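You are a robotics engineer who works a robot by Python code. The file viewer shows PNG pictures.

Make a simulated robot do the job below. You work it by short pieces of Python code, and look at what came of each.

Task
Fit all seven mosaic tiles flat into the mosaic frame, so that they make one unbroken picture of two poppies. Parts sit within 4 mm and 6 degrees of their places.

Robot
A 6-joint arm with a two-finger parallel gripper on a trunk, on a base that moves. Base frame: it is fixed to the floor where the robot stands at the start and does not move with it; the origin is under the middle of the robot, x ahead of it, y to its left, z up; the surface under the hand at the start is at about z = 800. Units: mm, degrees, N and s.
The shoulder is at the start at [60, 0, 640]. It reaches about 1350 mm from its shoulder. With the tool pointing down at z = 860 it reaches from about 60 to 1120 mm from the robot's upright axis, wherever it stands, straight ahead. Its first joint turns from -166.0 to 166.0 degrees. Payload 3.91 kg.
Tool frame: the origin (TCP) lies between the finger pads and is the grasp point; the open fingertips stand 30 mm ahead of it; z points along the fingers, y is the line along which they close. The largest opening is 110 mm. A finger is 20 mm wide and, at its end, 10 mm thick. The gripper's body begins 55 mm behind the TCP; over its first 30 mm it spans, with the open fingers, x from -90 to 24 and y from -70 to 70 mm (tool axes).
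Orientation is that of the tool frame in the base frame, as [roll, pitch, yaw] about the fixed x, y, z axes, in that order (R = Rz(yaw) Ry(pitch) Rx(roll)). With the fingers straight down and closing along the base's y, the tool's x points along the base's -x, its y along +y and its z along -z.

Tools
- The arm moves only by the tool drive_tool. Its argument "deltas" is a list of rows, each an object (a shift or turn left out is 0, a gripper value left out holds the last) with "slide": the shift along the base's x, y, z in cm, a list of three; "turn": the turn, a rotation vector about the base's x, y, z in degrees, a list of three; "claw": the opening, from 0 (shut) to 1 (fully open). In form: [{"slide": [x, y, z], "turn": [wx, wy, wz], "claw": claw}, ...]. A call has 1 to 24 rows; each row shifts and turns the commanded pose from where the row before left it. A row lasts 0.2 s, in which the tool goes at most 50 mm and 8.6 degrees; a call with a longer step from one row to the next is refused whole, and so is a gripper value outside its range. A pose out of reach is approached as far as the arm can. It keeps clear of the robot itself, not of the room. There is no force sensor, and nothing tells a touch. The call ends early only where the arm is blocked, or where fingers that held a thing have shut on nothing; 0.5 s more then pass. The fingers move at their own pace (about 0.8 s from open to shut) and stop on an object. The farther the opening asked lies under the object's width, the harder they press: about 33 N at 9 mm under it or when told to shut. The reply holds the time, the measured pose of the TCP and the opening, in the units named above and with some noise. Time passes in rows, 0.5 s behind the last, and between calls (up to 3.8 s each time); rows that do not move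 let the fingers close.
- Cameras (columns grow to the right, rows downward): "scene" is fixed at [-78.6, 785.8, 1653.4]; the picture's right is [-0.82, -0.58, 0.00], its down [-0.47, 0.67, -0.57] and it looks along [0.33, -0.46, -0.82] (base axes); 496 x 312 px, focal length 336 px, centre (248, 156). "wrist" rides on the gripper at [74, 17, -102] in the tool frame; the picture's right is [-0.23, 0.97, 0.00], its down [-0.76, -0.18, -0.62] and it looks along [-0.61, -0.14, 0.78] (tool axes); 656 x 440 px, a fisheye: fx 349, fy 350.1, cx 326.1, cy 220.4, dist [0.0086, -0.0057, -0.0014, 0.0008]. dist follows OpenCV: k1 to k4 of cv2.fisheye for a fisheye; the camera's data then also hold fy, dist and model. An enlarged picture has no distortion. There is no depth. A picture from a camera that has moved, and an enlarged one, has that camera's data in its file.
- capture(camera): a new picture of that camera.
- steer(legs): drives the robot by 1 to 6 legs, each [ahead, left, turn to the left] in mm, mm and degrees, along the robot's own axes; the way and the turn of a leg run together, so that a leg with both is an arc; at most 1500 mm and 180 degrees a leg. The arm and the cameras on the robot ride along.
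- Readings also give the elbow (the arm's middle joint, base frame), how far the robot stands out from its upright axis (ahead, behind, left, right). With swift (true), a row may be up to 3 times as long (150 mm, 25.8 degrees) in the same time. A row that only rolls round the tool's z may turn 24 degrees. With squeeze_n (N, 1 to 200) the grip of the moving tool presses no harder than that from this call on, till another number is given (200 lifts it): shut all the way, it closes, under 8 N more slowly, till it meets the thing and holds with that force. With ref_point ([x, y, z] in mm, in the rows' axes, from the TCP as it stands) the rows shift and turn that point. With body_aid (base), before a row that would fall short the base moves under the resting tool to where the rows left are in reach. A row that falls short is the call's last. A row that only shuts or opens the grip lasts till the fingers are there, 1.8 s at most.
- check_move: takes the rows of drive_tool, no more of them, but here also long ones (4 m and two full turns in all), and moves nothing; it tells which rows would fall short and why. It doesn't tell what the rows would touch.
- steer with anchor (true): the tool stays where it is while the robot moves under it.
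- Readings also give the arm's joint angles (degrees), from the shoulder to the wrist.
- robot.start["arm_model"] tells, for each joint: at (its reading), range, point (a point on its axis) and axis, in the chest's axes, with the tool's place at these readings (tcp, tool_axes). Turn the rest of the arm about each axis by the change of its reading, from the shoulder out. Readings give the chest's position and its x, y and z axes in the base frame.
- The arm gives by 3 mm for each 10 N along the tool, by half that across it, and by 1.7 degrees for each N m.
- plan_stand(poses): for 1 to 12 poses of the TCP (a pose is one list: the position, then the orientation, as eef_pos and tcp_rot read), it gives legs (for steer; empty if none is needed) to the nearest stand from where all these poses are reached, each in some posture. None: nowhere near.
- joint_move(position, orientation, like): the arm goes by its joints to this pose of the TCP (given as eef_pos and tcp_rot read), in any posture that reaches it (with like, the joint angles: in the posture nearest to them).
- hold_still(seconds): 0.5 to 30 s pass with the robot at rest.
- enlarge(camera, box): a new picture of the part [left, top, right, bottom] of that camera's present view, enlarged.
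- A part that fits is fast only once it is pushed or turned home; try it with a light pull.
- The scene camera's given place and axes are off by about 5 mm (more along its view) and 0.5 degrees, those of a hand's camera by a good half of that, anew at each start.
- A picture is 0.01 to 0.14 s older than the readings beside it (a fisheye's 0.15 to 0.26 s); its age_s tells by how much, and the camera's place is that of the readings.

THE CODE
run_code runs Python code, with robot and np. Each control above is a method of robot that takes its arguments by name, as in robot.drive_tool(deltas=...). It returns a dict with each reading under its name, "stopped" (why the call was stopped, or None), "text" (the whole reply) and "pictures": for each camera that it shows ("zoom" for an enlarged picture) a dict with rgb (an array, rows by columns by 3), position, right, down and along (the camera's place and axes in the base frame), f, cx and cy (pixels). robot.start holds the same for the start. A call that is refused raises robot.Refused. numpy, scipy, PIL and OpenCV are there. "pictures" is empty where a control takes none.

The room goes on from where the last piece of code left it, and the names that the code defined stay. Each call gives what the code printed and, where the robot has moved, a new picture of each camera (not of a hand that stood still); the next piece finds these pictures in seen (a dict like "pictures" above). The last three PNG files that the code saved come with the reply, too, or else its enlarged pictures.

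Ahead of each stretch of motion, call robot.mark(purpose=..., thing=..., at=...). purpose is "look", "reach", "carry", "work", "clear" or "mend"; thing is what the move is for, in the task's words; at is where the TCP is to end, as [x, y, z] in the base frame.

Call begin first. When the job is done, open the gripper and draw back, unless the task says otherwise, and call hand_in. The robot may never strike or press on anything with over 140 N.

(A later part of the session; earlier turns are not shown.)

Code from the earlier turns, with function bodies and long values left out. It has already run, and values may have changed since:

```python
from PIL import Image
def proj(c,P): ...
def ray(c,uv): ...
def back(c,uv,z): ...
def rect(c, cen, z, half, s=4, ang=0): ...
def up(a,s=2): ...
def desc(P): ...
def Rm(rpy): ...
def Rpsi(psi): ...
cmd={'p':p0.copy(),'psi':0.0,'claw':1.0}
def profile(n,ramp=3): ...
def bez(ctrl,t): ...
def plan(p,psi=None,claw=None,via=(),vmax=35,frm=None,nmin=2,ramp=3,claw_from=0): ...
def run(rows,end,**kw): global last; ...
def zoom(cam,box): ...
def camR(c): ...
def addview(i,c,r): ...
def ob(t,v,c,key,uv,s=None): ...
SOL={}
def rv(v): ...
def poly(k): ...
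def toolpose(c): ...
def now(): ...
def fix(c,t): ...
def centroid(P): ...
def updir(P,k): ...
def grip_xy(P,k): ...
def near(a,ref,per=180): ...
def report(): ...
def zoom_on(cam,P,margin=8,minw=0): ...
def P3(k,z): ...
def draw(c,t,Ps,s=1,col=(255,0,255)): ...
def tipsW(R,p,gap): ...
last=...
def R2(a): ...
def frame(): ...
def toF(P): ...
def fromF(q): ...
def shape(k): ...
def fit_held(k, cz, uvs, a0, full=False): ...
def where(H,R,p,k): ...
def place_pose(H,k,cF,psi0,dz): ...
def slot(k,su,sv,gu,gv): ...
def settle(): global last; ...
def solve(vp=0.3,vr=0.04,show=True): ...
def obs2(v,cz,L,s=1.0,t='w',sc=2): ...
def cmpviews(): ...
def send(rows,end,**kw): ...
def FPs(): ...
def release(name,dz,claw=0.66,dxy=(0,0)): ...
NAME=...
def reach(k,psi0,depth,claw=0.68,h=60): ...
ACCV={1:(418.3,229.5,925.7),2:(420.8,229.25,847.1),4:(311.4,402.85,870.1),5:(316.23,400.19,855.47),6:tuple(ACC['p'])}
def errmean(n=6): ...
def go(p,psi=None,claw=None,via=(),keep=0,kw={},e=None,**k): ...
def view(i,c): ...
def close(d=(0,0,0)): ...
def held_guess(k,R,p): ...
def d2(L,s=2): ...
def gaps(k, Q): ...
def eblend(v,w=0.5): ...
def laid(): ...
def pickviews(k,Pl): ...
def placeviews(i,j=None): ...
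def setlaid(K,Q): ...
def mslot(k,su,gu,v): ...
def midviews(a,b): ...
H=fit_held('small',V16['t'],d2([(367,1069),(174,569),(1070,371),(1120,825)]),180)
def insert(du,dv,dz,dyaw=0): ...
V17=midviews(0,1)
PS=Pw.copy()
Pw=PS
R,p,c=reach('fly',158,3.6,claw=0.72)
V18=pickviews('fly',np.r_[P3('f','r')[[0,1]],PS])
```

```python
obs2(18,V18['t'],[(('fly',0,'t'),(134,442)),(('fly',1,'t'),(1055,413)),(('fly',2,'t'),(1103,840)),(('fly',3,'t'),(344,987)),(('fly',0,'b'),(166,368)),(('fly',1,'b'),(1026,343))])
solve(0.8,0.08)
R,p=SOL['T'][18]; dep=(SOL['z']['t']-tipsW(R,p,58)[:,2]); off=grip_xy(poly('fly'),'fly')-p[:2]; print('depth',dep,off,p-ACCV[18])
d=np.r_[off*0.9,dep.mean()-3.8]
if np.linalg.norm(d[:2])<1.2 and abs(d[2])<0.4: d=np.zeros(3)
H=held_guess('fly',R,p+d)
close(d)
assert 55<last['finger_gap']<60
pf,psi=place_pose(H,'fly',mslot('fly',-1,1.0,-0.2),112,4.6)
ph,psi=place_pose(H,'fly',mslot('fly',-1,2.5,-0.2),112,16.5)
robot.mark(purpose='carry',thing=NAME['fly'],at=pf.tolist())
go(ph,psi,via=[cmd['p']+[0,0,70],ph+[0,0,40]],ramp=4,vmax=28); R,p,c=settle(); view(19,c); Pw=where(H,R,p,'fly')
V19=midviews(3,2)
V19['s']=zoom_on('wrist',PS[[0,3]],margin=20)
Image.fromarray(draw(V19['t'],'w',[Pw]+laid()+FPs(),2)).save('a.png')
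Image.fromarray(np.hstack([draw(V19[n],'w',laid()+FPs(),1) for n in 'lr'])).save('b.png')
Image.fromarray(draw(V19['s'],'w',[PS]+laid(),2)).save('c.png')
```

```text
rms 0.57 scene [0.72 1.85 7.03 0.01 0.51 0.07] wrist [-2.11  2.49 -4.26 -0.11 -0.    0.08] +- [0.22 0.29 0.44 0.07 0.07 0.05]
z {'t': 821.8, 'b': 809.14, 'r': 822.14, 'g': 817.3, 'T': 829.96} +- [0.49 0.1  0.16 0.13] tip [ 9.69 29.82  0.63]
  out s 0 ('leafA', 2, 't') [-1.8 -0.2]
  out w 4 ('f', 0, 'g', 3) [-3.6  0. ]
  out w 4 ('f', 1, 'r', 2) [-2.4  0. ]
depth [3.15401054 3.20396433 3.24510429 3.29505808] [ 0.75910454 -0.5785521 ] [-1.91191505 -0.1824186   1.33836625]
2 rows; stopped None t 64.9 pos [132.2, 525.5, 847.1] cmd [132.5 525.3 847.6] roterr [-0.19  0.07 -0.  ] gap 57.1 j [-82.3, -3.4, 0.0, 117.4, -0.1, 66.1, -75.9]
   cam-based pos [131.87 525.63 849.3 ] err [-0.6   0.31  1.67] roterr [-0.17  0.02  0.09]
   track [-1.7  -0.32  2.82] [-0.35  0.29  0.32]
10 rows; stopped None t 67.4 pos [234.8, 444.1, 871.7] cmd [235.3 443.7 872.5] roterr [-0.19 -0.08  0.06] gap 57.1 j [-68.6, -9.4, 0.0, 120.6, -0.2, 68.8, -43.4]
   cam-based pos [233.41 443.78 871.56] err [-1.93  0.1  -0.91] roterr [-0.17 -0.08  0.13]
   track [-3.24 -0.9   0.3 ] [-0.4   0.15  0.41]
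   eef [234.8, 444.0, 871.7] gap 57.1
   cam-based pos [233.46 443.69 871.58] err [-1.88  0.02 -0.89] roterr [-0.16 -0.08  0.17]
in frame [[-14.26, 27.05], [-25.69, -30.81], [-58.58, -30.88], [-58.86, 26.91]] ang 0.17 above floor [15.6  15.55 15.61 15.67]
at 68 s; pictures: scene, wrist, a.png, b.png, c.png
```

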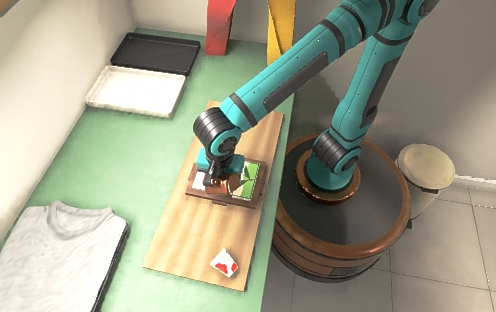

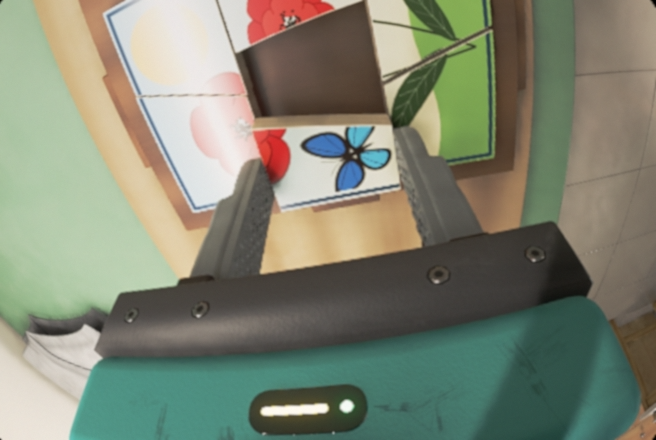

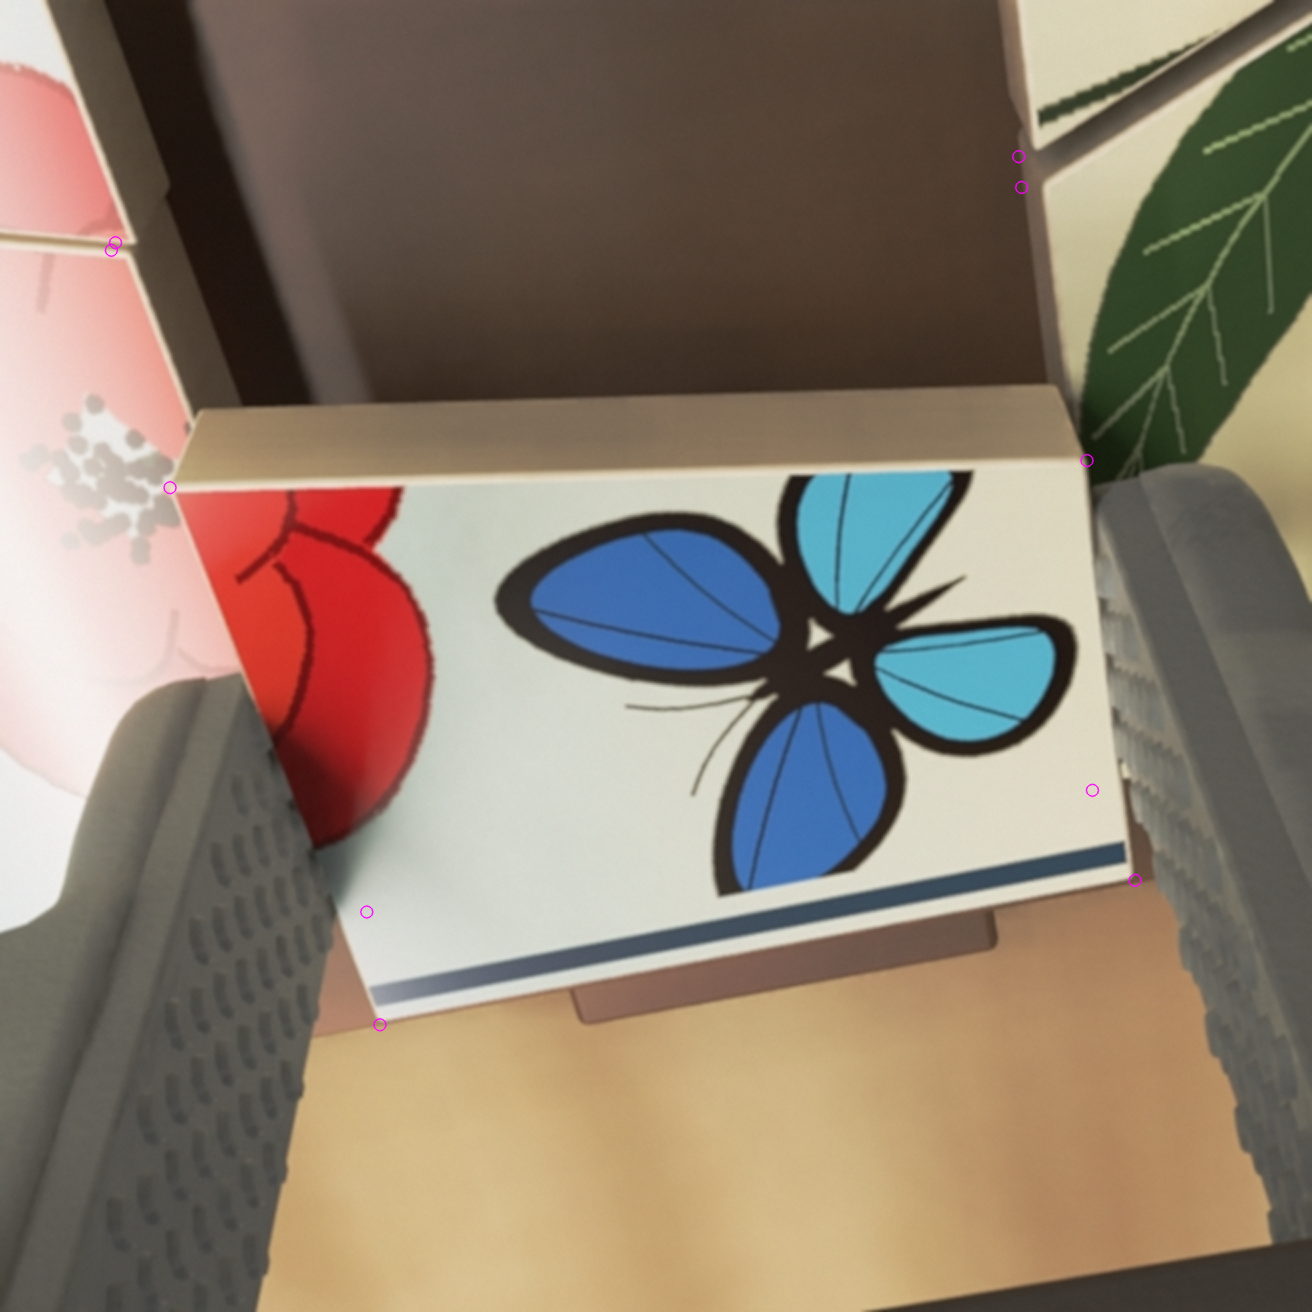

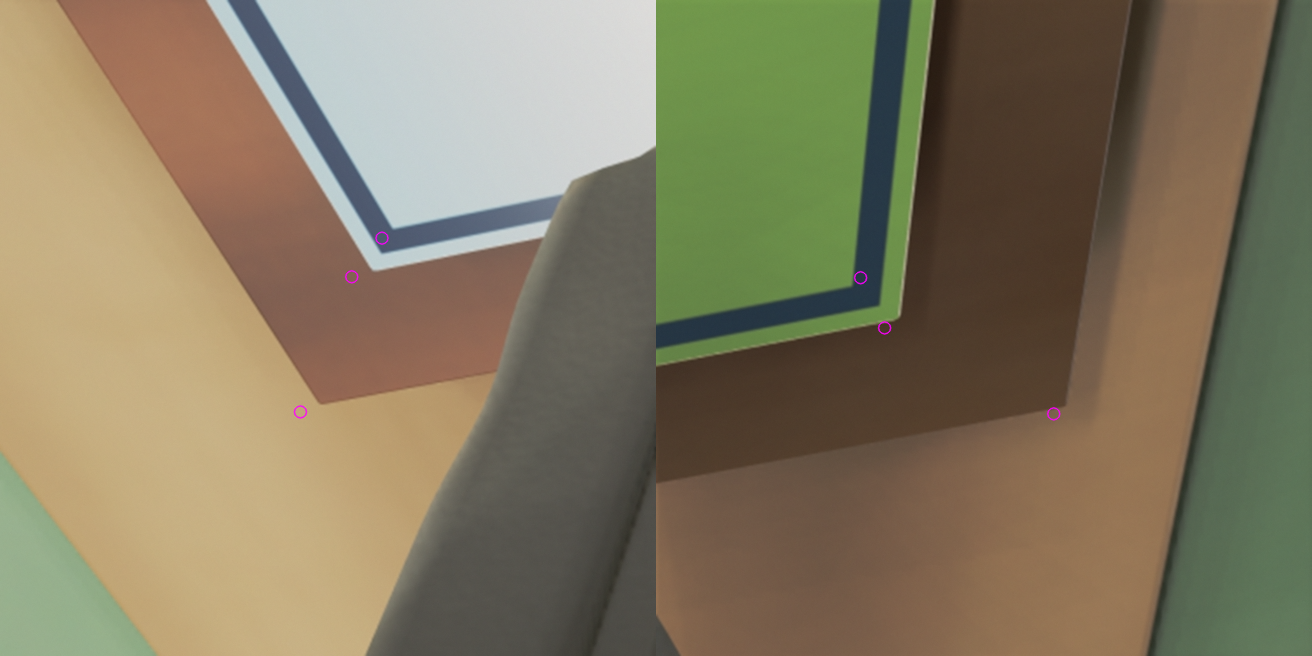

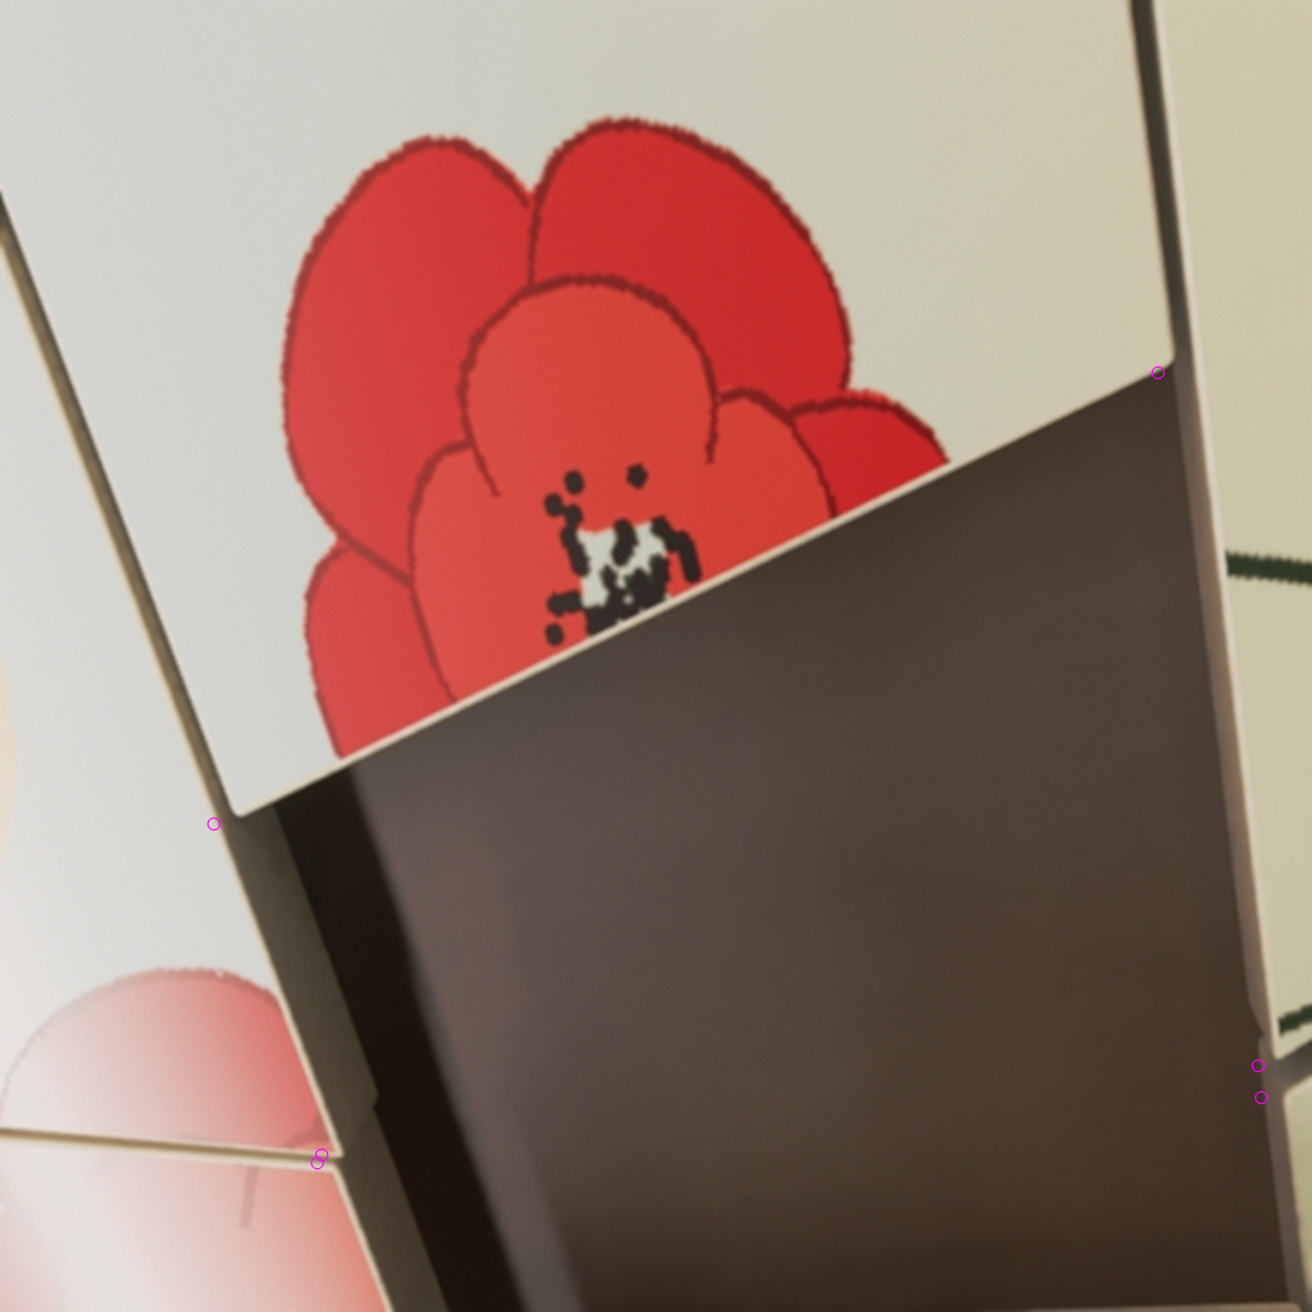

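```python
obs2(19,V19['t'],[(('Sun',0,'T'),(137,243)),(('Sky',3,'T'),(131,251)),(('LeafB',0,'T'),(1033,153)),(('LeafA',0,'T'),(1039,183)),(('Sun',0,'T',3),(47,0)),(('LeafB',0,'T',1),(1016,0))],1.0)
obs2(19,V19['l'],[(('fo',3,'r'),(320,405)),(('Sky',1,'T'),(372,271))],1.4,sc=1)
obs2(19,V19['r'],[(('fo',2,'r'),(1067-656,406)),(('LeafA',2,'T'),(901-656,320))],1.4,sc=1)
obs2(19,V19['s'],[(('Sun',0,'T'),(344,1157)),(('LeafB',0,'T'),(1274,1059)),(('LeafB',0,'T',1),(1152,0))],1.0)
solve(0.8,0.08)
def fixv(c,v):
    c=dict(c); R,p=SOL['T'][v]; Rc=R@SOL['wR']; c.update(position=p+R@SOL['wp'],right=Rc[:,0],down=Rc[:,1],along=Rc[:,2]); return c
print('small corners',toF(back(fixv(V19['s'],19),np.array([(236,820),(1175,363)])/2,SOL['z']['T'])).round(2))
H=fit_held('fly',V19['t'],d2([(170,483),(1085,455),(1134,880),(380,1024)]),180)
R,p=SOL['T'][19]; Pw=where(H,R,p,'fly'); print(p-ACCV[19],errmean(),gaps('fly',toF(Pw)),'tips over neighbours',tipsW(R,p,57)[:,2]-SOL['z']['T'])
for K in ['Sky','LeafA']: print(K,toF(poly(K)).round(2).tolist())
print('bottom corners',proj(fixv(V19['t'],19),Pw[:2]-[0,0,12.66])*2)
```

```text
rms 0.57 scene [ 1.35  1.14  6.66 -0.04  0.48  0.08] wrist [-2.03  2.46 -4.3  -0.12 -0.03  0.07] +- [0.19 0.27 0.43 0.06 0.06 0.05]
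z {'t': 821.7, 'b': 809.03, 'r': 822.04, 'g': 817.25, 'T': 829.92} +- [0.49 0.1  0.15 0.12] tip [ 9.7  29.82  0.65]
  out s 0 ('leafA', 2, 't') [-1.8 -0.2]
  out w 4 ('f', 0, 'g', 3) [-3.7  0. ]
  out w 4 ('f', 1, 'r', 2) [-2.4  0. ]
small corners [[ 16.87  28.48]
 [ 26.1  -29.38]]
held fly [ -0.12  -0.03 -26.2  179.96  -0.03  -0.54] res [-0.4  0.4  0.4  0.9  0.4 -0.9 -0.4 -0.6 -0.1 -1.3]
in frame [[-13.75, 28.24], [-25.26, -29.65], [-58.17, -29.69], [-58.38, 28.15]] ang 0.1 above floor [16.13 16.14 16.35 16.42]
[-2.06384569 -0.85995785  1.11312162] [-1.57907205 -0.98723695  1.13238646] {'L': 2.18, 'sky': 1.41, 'leafA': 0.39} tips over neighbours [12.64921777 12.69025058 12.59589475 12.63692756]
Sky [[-58.47, 29.56], [-58.7, 83.44], [13.77, 84.15], [-3.38, 29.98]]
LeafA [[-12.91, -30.28], [6.42, -83.45], [-60.14, -83.28], [-60.22, -30.08]]
bottom corners [[ 201.37189527  408.68620262]
 [1057.53424108  382.76389302]]
at 68 s; pictures: none, as the robot has not moved
```

```python
R,p,c=insert(-0.8,0.4,11.6,-0.05); view(20,c); Pw=where(H,R,p,'fly')
V20=midviews(3,2)
```

```text
3 rows; stopped None t 69.0 pos [234.8, 445.8, 861.3] cmd [235.4 444.6 860.9] roterr [-0.19 -0.08  0.06] gap 57.1 j [-68.6, -8.9, 0.0, 121.3, -0.2, 67.6, -43.4]
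   cam-based pos [234.29 446.95 861.97] err [-1.13  2.39  1.09] roterr [-0.02 -0.04  0.09]
   track [-2.44  1.39  2.3 ] [-0.25  0.2   0.41]
   eef [235.1, 445.6, 861.1] gap 57.1
   cam-based pos [234.53 446.67 861.89] err [-0.89  2.11  1.01] roterr [-0.01 -0.01  0.1 ]
in frame [[-16.5, 29.25], [-27.98, -28.64], [-60.9, -28.7], [-61.13, 29.14]] ang 0.12 above floor [5.56 5.63 5.93 5.97]
at 70 s; pictures: scene, wrist, a.png, b.png, c.png
```

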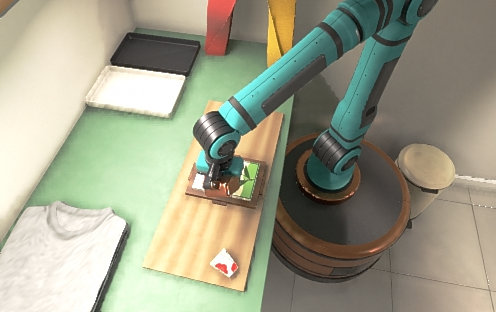

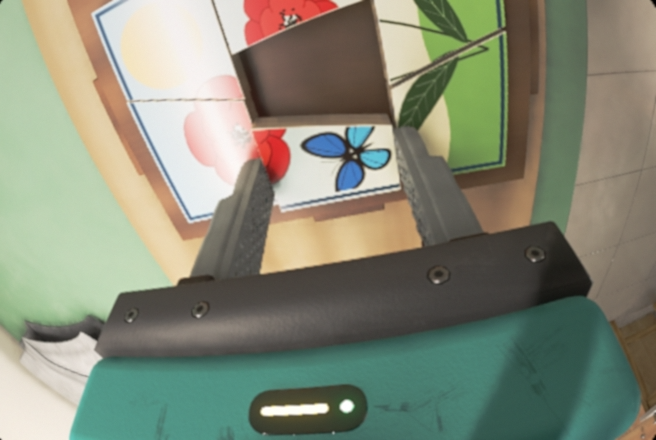

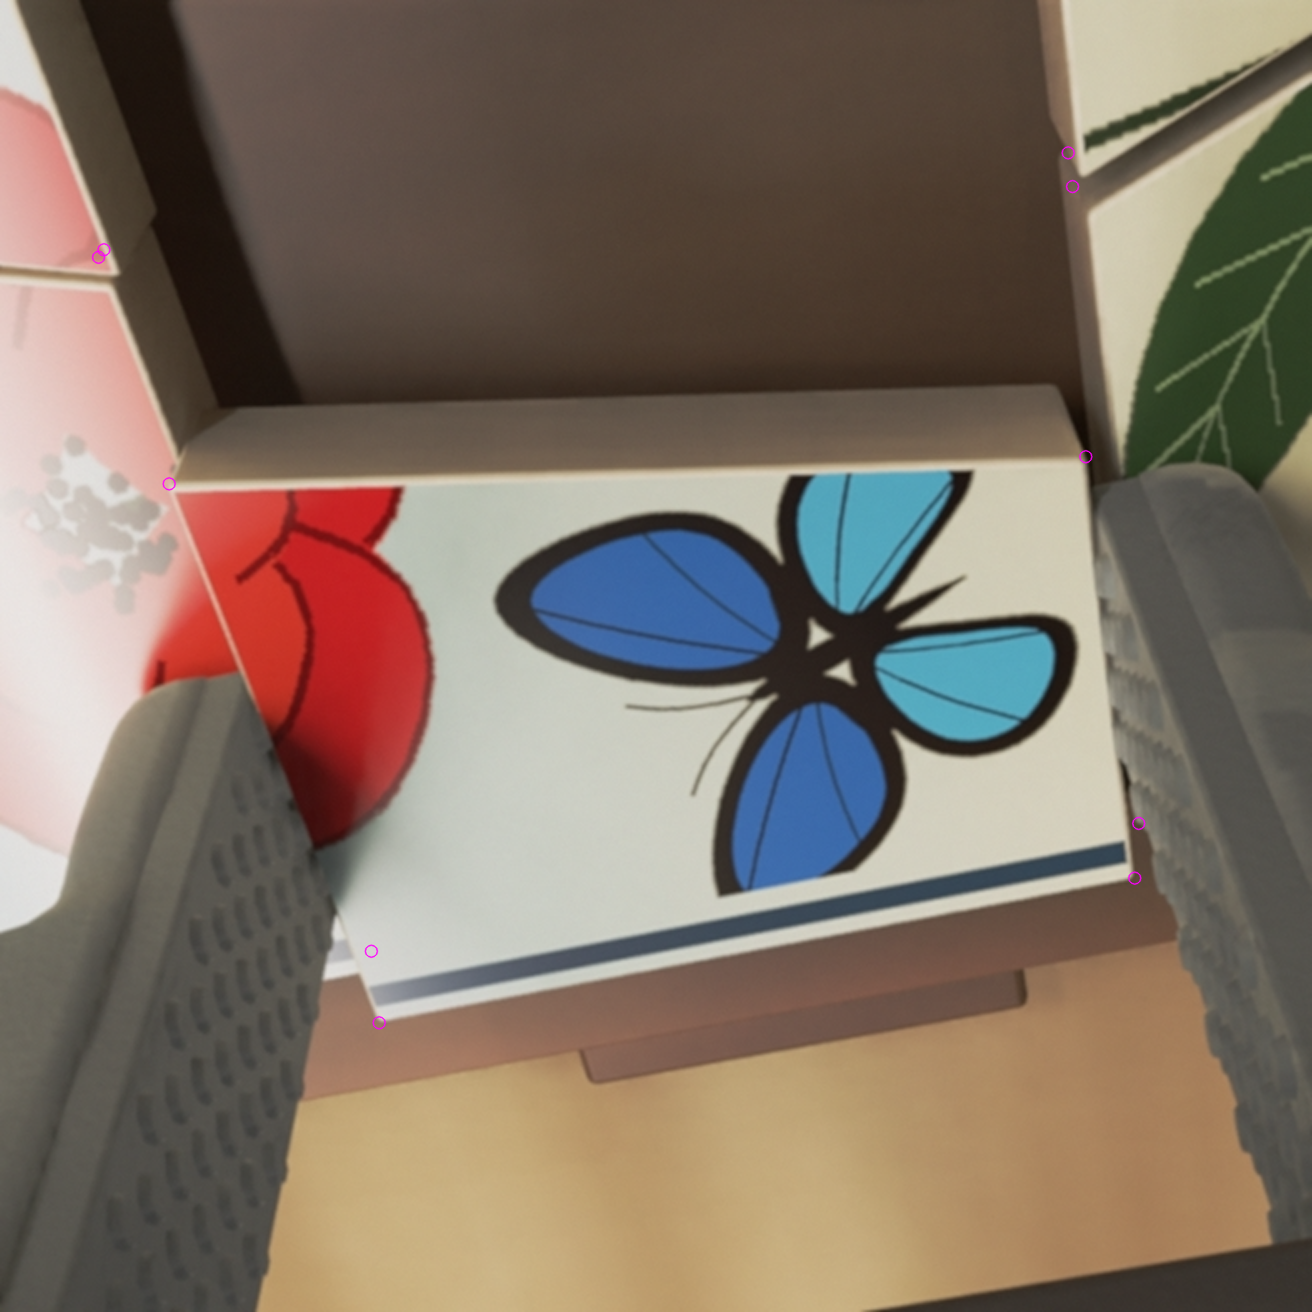

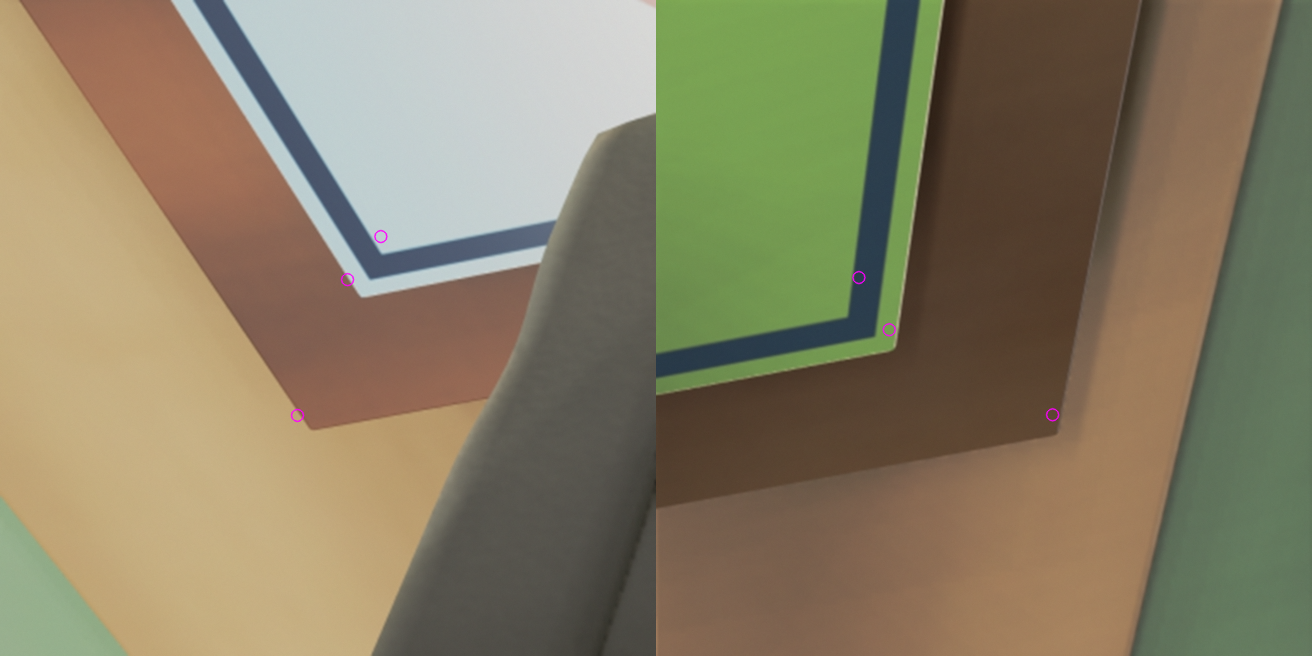

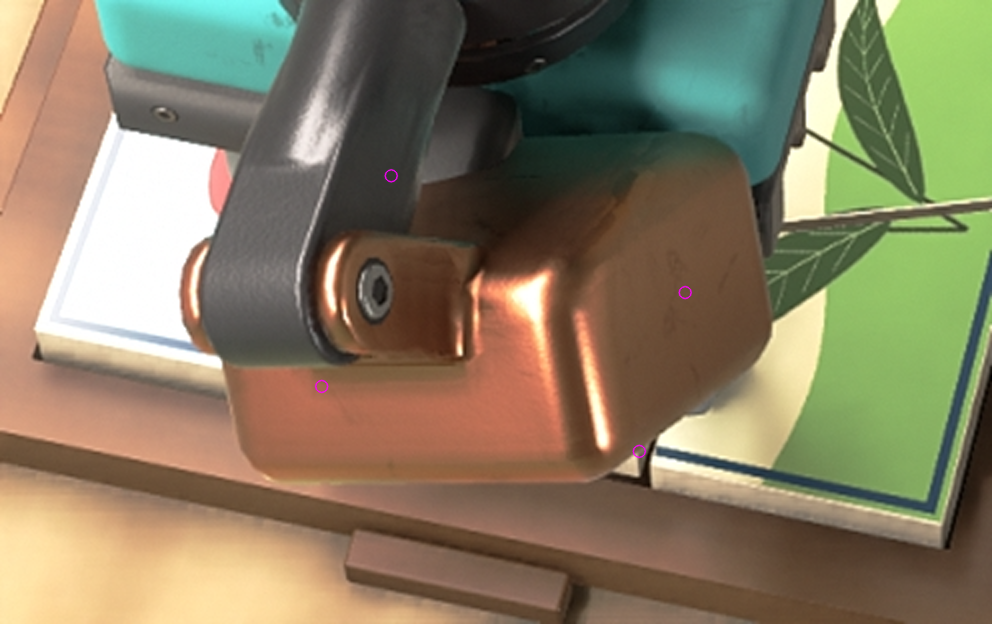

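```python
obs2(20,V20['t'],[(('Sun',0,'T'),(119,274)),(('LeafB',0,'T'),(1079,179)),(('LeafA',0,'T'),(1085,211)),(('Sun',0,'T',3),(17,0)),(('LeafB',0,'T',1),(1060,0))],1.0)
obs2(20,V20['l'],[(('fo',3,'r'),(312,431))],1.4,sc=1)
obs2(20,V20['r'],[(('fo',2,'r'),(1058-656,434)),(('LeafA',2,'T'),(896-656,350))],1.4,sc=1)
solve(0.8,0.08)
R,p=SOL['T'][20]; Pw=where(H,R,p,'fly'); print(p-ACCV[20],errmean(),gaps('fly',toF(Pw)),'tips over neighbours',tipsW(R,p,57)[:,2]-SOL['z']['T'])
print('sky',toF(back(fixv(V20['l'],20),np.array([(361,298)]),SOL['z']['T'])).round(2),toF(back(fixv(V20['t'],20),np.array([(112,282)])/2,SOL['z']['T'])).round(2))
```

```text
rms 0.56 scene [ 1.28  1.26  6.45 -0.03  0.48  0.07] wrist [-2.03  2.49 -4.4  -0.12 -0.03  0.07] +- [0.18 0.27 0.43 0.06 0.06 0.05]
z {'t': 821.78, 'b': 809.12, 'r': 822.13, 'g': 817.33, 'T': 829.99} +- [0.48 0.1  0.15 0.12] tip [ 9.71 29.82  0.67]
  out s 0 ('leafA', 2, 't') [-1.8 -0.2]
  out w 4 ('f', 0, 'g', 3) [-3.7  0. ]
  out w 4 ('f', 1, 'r', 2) [-2.4  0. ]
in frame [[-14.96, 29.76], [-26.45, -28.14], [-59.36, -28.2], [-59.59, 29.64]] ang 0.13 above floor [5.27 5.32 5.61 5.66]
[-1.23099601 -0.06351793  1.9929217 ] [-1.69552277 -0.80427767  1.31502728] {'L': 0.98, 'sky': -0.08, 'leafA': 1.88} tips over neighbours [1.84053828 1.85970719 1.82798846 1.84715737]
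sky [[-58.77  83.65]] [[-3.38 30.17]]
at 70 s; pictures: none, as the robot has not moved
```

```python
release(NAME['fly'],1.0,claw=0.62,dxy=frame()[2]@[-0.1,-0.8]); PF=Pw.copy(); PF[:,2]=SOL['z']['T']; Pw=PF
R,p,c=reach('mid',85,3.8,claw=0.72); view(21,c)
V21=pickviews('mid',P3('f','r'))
```

```text
2 rows; stopped None t 70.2 pos [234.8, 445.8, 859.7] cmd [235.4 444.6 860.9] roterr [-0.19 -0.08  0.06] gap 68.2 j [-68.7, -8.9, 0.0, 121.4, -0.2, 67.6, -43.4]
   cam-based pos [234.83 446.31 860.86] err [-0.59  1.74 -0.02] roterr [-0.11 -0.03  0.04]
   track [-1.12  0.95  2.19] [-0.34  0.21  0.36]
11 rows; stopped None t 72.9 pos [105.0, 610.3, 846.6] cmd [104.7 608.1 848. ] roterr [-0.21 -0.08  0.06] gap 79.5 j [-85.9, 4.0, 0.0, 109.3, -0.2, 66.7, 1.8]
   cam-based pos [105.   608.73 847.5 ] err [ 0.27  0.61 -0.48] roterr [-0.05 -0.14  0.1 ]
   track [-1.43 -0.2   0.83] [-0.34  0.07  0.42]
   eef [104.9, 610.4, 846.6] gap 79.5
   cam-based pos [104.93 608.89 847.53] err [ 0.2   0.78 -0.45] roterr [-0.02 -0.13  0.15]
at 73 s; pictures: scene, wrist, a.png, b.png
```

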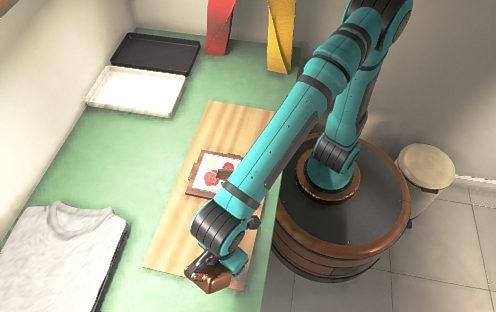

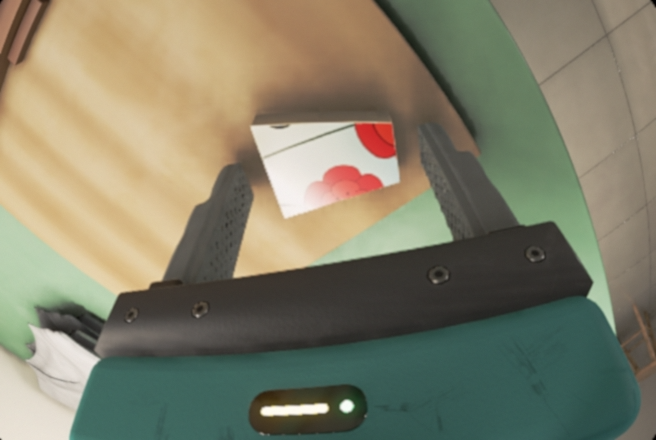

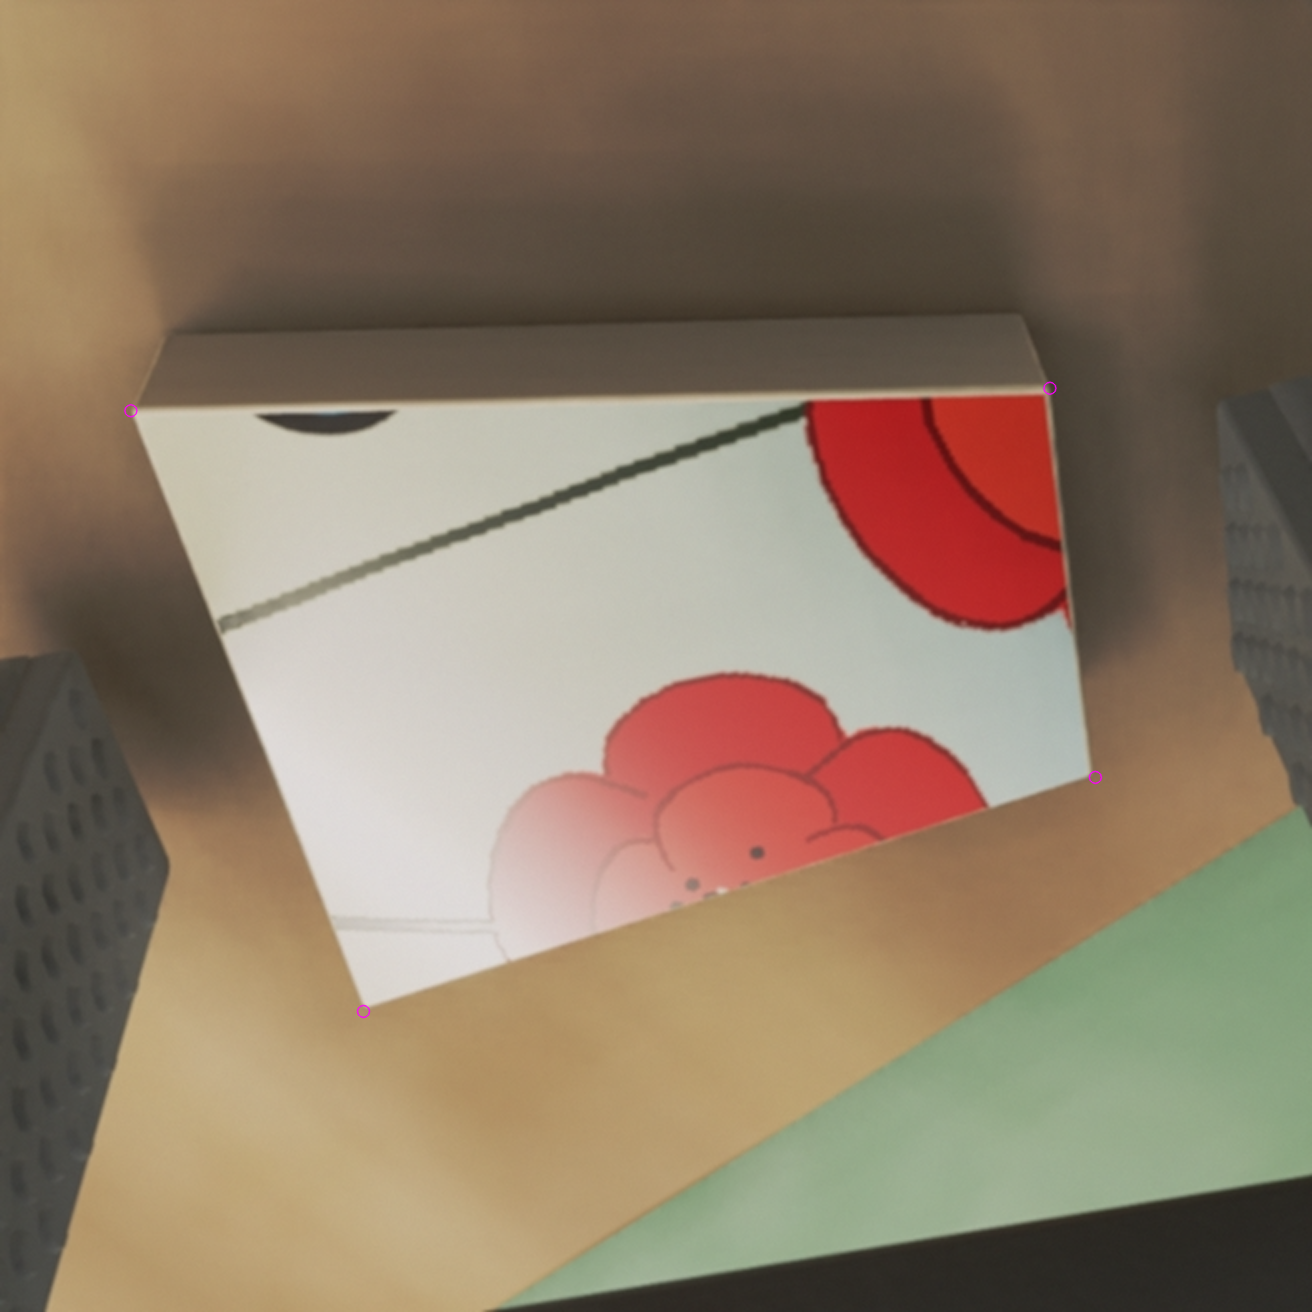

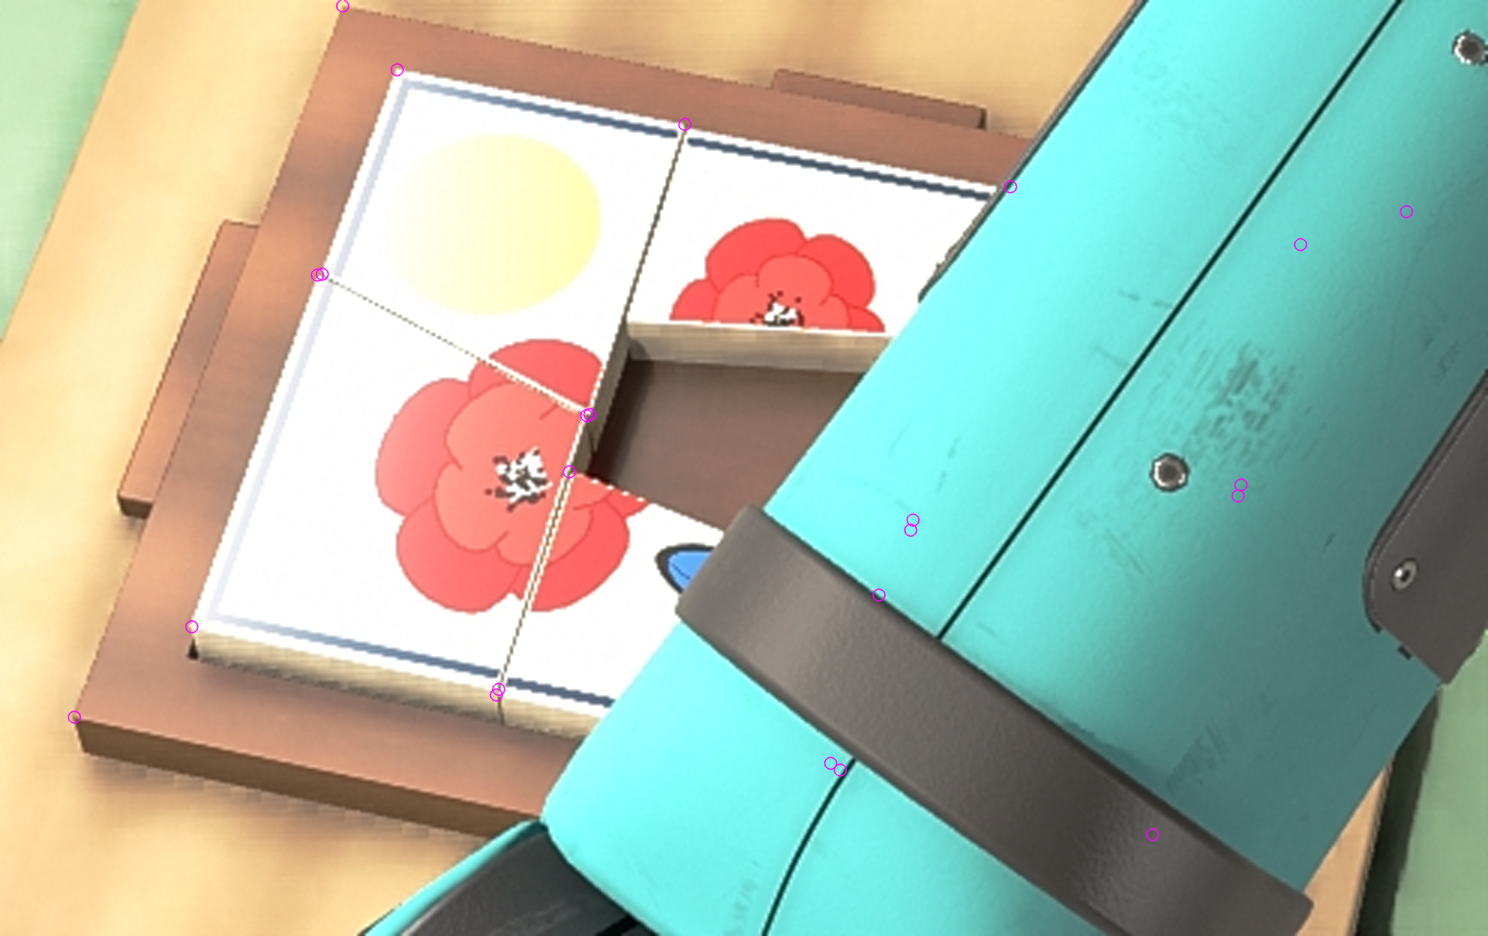

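```python
obs2(21,V21['t'],[(('mid',0,'t'),(131,406)),(('mid',1,'t'),(1049,384)),(('mid',2,'t'),(1093,776)),(('mid',3,'t'),(364,1009)),(('mid',0,'b'),(164,335)),(('mid',1,'b'),(1021,313))])
solve(0.8,0.08)
R,p=SOL['T'][21]; dep=(SOL['z']['t']-tipsW(R,p,58)[:,2]); off=grip_xy(poly('mid'),'mid')-p[:2]; print('depth',dep,off,p-ACCV[21],shape('mid').round(2).tolist())
d=np.r_[off*0.9,dep.mean()-3.8]
if np.linalg.norm(d[:2])<1.5 and abs(d[2])<0.45: d=np.zeros(3)
H=held_guess('mid',R,p+d)
close(d)
assert 55<last['finger_gap']<60
pf,psi=place_pose(H,'mid',[0.35,-0.4],-68,4.6)
ph,psi=place_pose(H,'mid',[0.35,-0.4],-68,16.5)
via=[cmd['p']+[0,0,75],ph+[0,0,50]]
rows,_=plan(ph,psi,via=via); print(psi,np.cumsum([r['slide'] for r in rows][::-1],0).round(2)[:4]*10, robot.check_move(deltas=rows)['text'])
robot.mark(purpose='carry',thing=NAME['mid'],at=pf.tolist())
go(ph,psi,via=via); R,p,c=settle(); view(22,c); Pw=where(H,R,p,'mid')
def lastviews():
    T=tipsW(R,p,last['finger_gap'])
    V={'t':zoom_on('wrist',np.r_[Pw,Pw-[0,0,25],T],margin=22),'l':zoom_on('wrist',np.r_[P3('LeafA','T'),P3('fo','r')[[2]]],margin=6),'r':zoom_on('wrist',P3('Sky','T'),margin=6)}
    for n,f in zip('tlr','abc'): Image.fromarray(draw(V[n],'w',[Pw]+laid()+FPs(),2)).save(f+'.png')
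    return V
V22=lastviews()
```

```text
rms 0.56 scene [ 1.23  1.29  6.5  -0.03  0.49  0.07] wrist [-2.03  2.5  -4.39 -0.11 -0.03  0.07] +- [0.18 0.27 0.42 0.06 0.06 0.05]
z {'t': 821.76, 'b': 809.11, 'r': 822.12, 'g': 817.33, 'T': 829.98} +- [0.48 0.1  0.15 0.12] tip [ 9.71 29.82  0.67]
  out s 0 ('leafA', 2, 't') [-1.8 -0.2]
  out w 4 ('f', 0, 'g', 3) [-3.7  0. ]
  out w 4 ('f', 1, 'r', 2) [-2.4  0. ]
depth [3.87434839 3.73384861 3.88019585 3.73969607] [-0.18209414 -0.87271187] [-1.5066598   0.04987208  1.10084007] [[-26.01, -28.88], [-14.28, 28.88], [15.82, 28.95], [24.68, -28.95]]
1 rows; stopped None t 74.8 pos [105.1, 610.7, 846.6] cmd [104.7 608.1 848. ] roterr [-0.1   0.01  0.06] gap 57.1 j [-85.9, 4.1, 0.0, 109.2, -0.1, 66.8, 1.7]
   cam-based pos [104.14 609.42 847.69] err [-0.59  1.3  -0.29] roterr [-0.11 -0.06  0.11]
   track [-2.29  0.5   1.02] [-0.4   0.15  0.43]
-67.82352666829755 [[  0.2  -0.3  -3.1]
 [  2.4  -3.3 -10.5]
 [  8.6 -11.9 -18.8]
 [ 17.  -23.6 -25. ]] every row is in reach
21 rows; stopped None t 79.4 pos [250.0, 408.2, 870.7] cmd [249.9 406.8 872.5] roterr [-0.13  0.06 -0.18] gap 57.1 j [-65.1, -12.2, 0.0, 122.9, -0.1, 69.2, 133.1]
   cam-based pos [250.55 407.69 872.73] err [0.64 0.91 0.24] roterr [-0.17 -0.03 -0.11]
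   track [-1.01  0.51  1.62] [-0.5   0.1   0.26]
   eef [250.0, 408.7, 870.4] gap 57.1
   cam-based pos [250.52 408.1  872.43] err [ 0.61  1.32 -0.06] roterr [-0.17 -0.03 -0.07]
in frame [[-26.62, -28.21], [-14.82, 29.54], [15.28, 29.58], [24.08, -28.34]] ang -0.07 above floor [16.3  16.44 16.54 16.47]
at 80 s; pictures: scene, wrist, a.png, b.png, c.png
```

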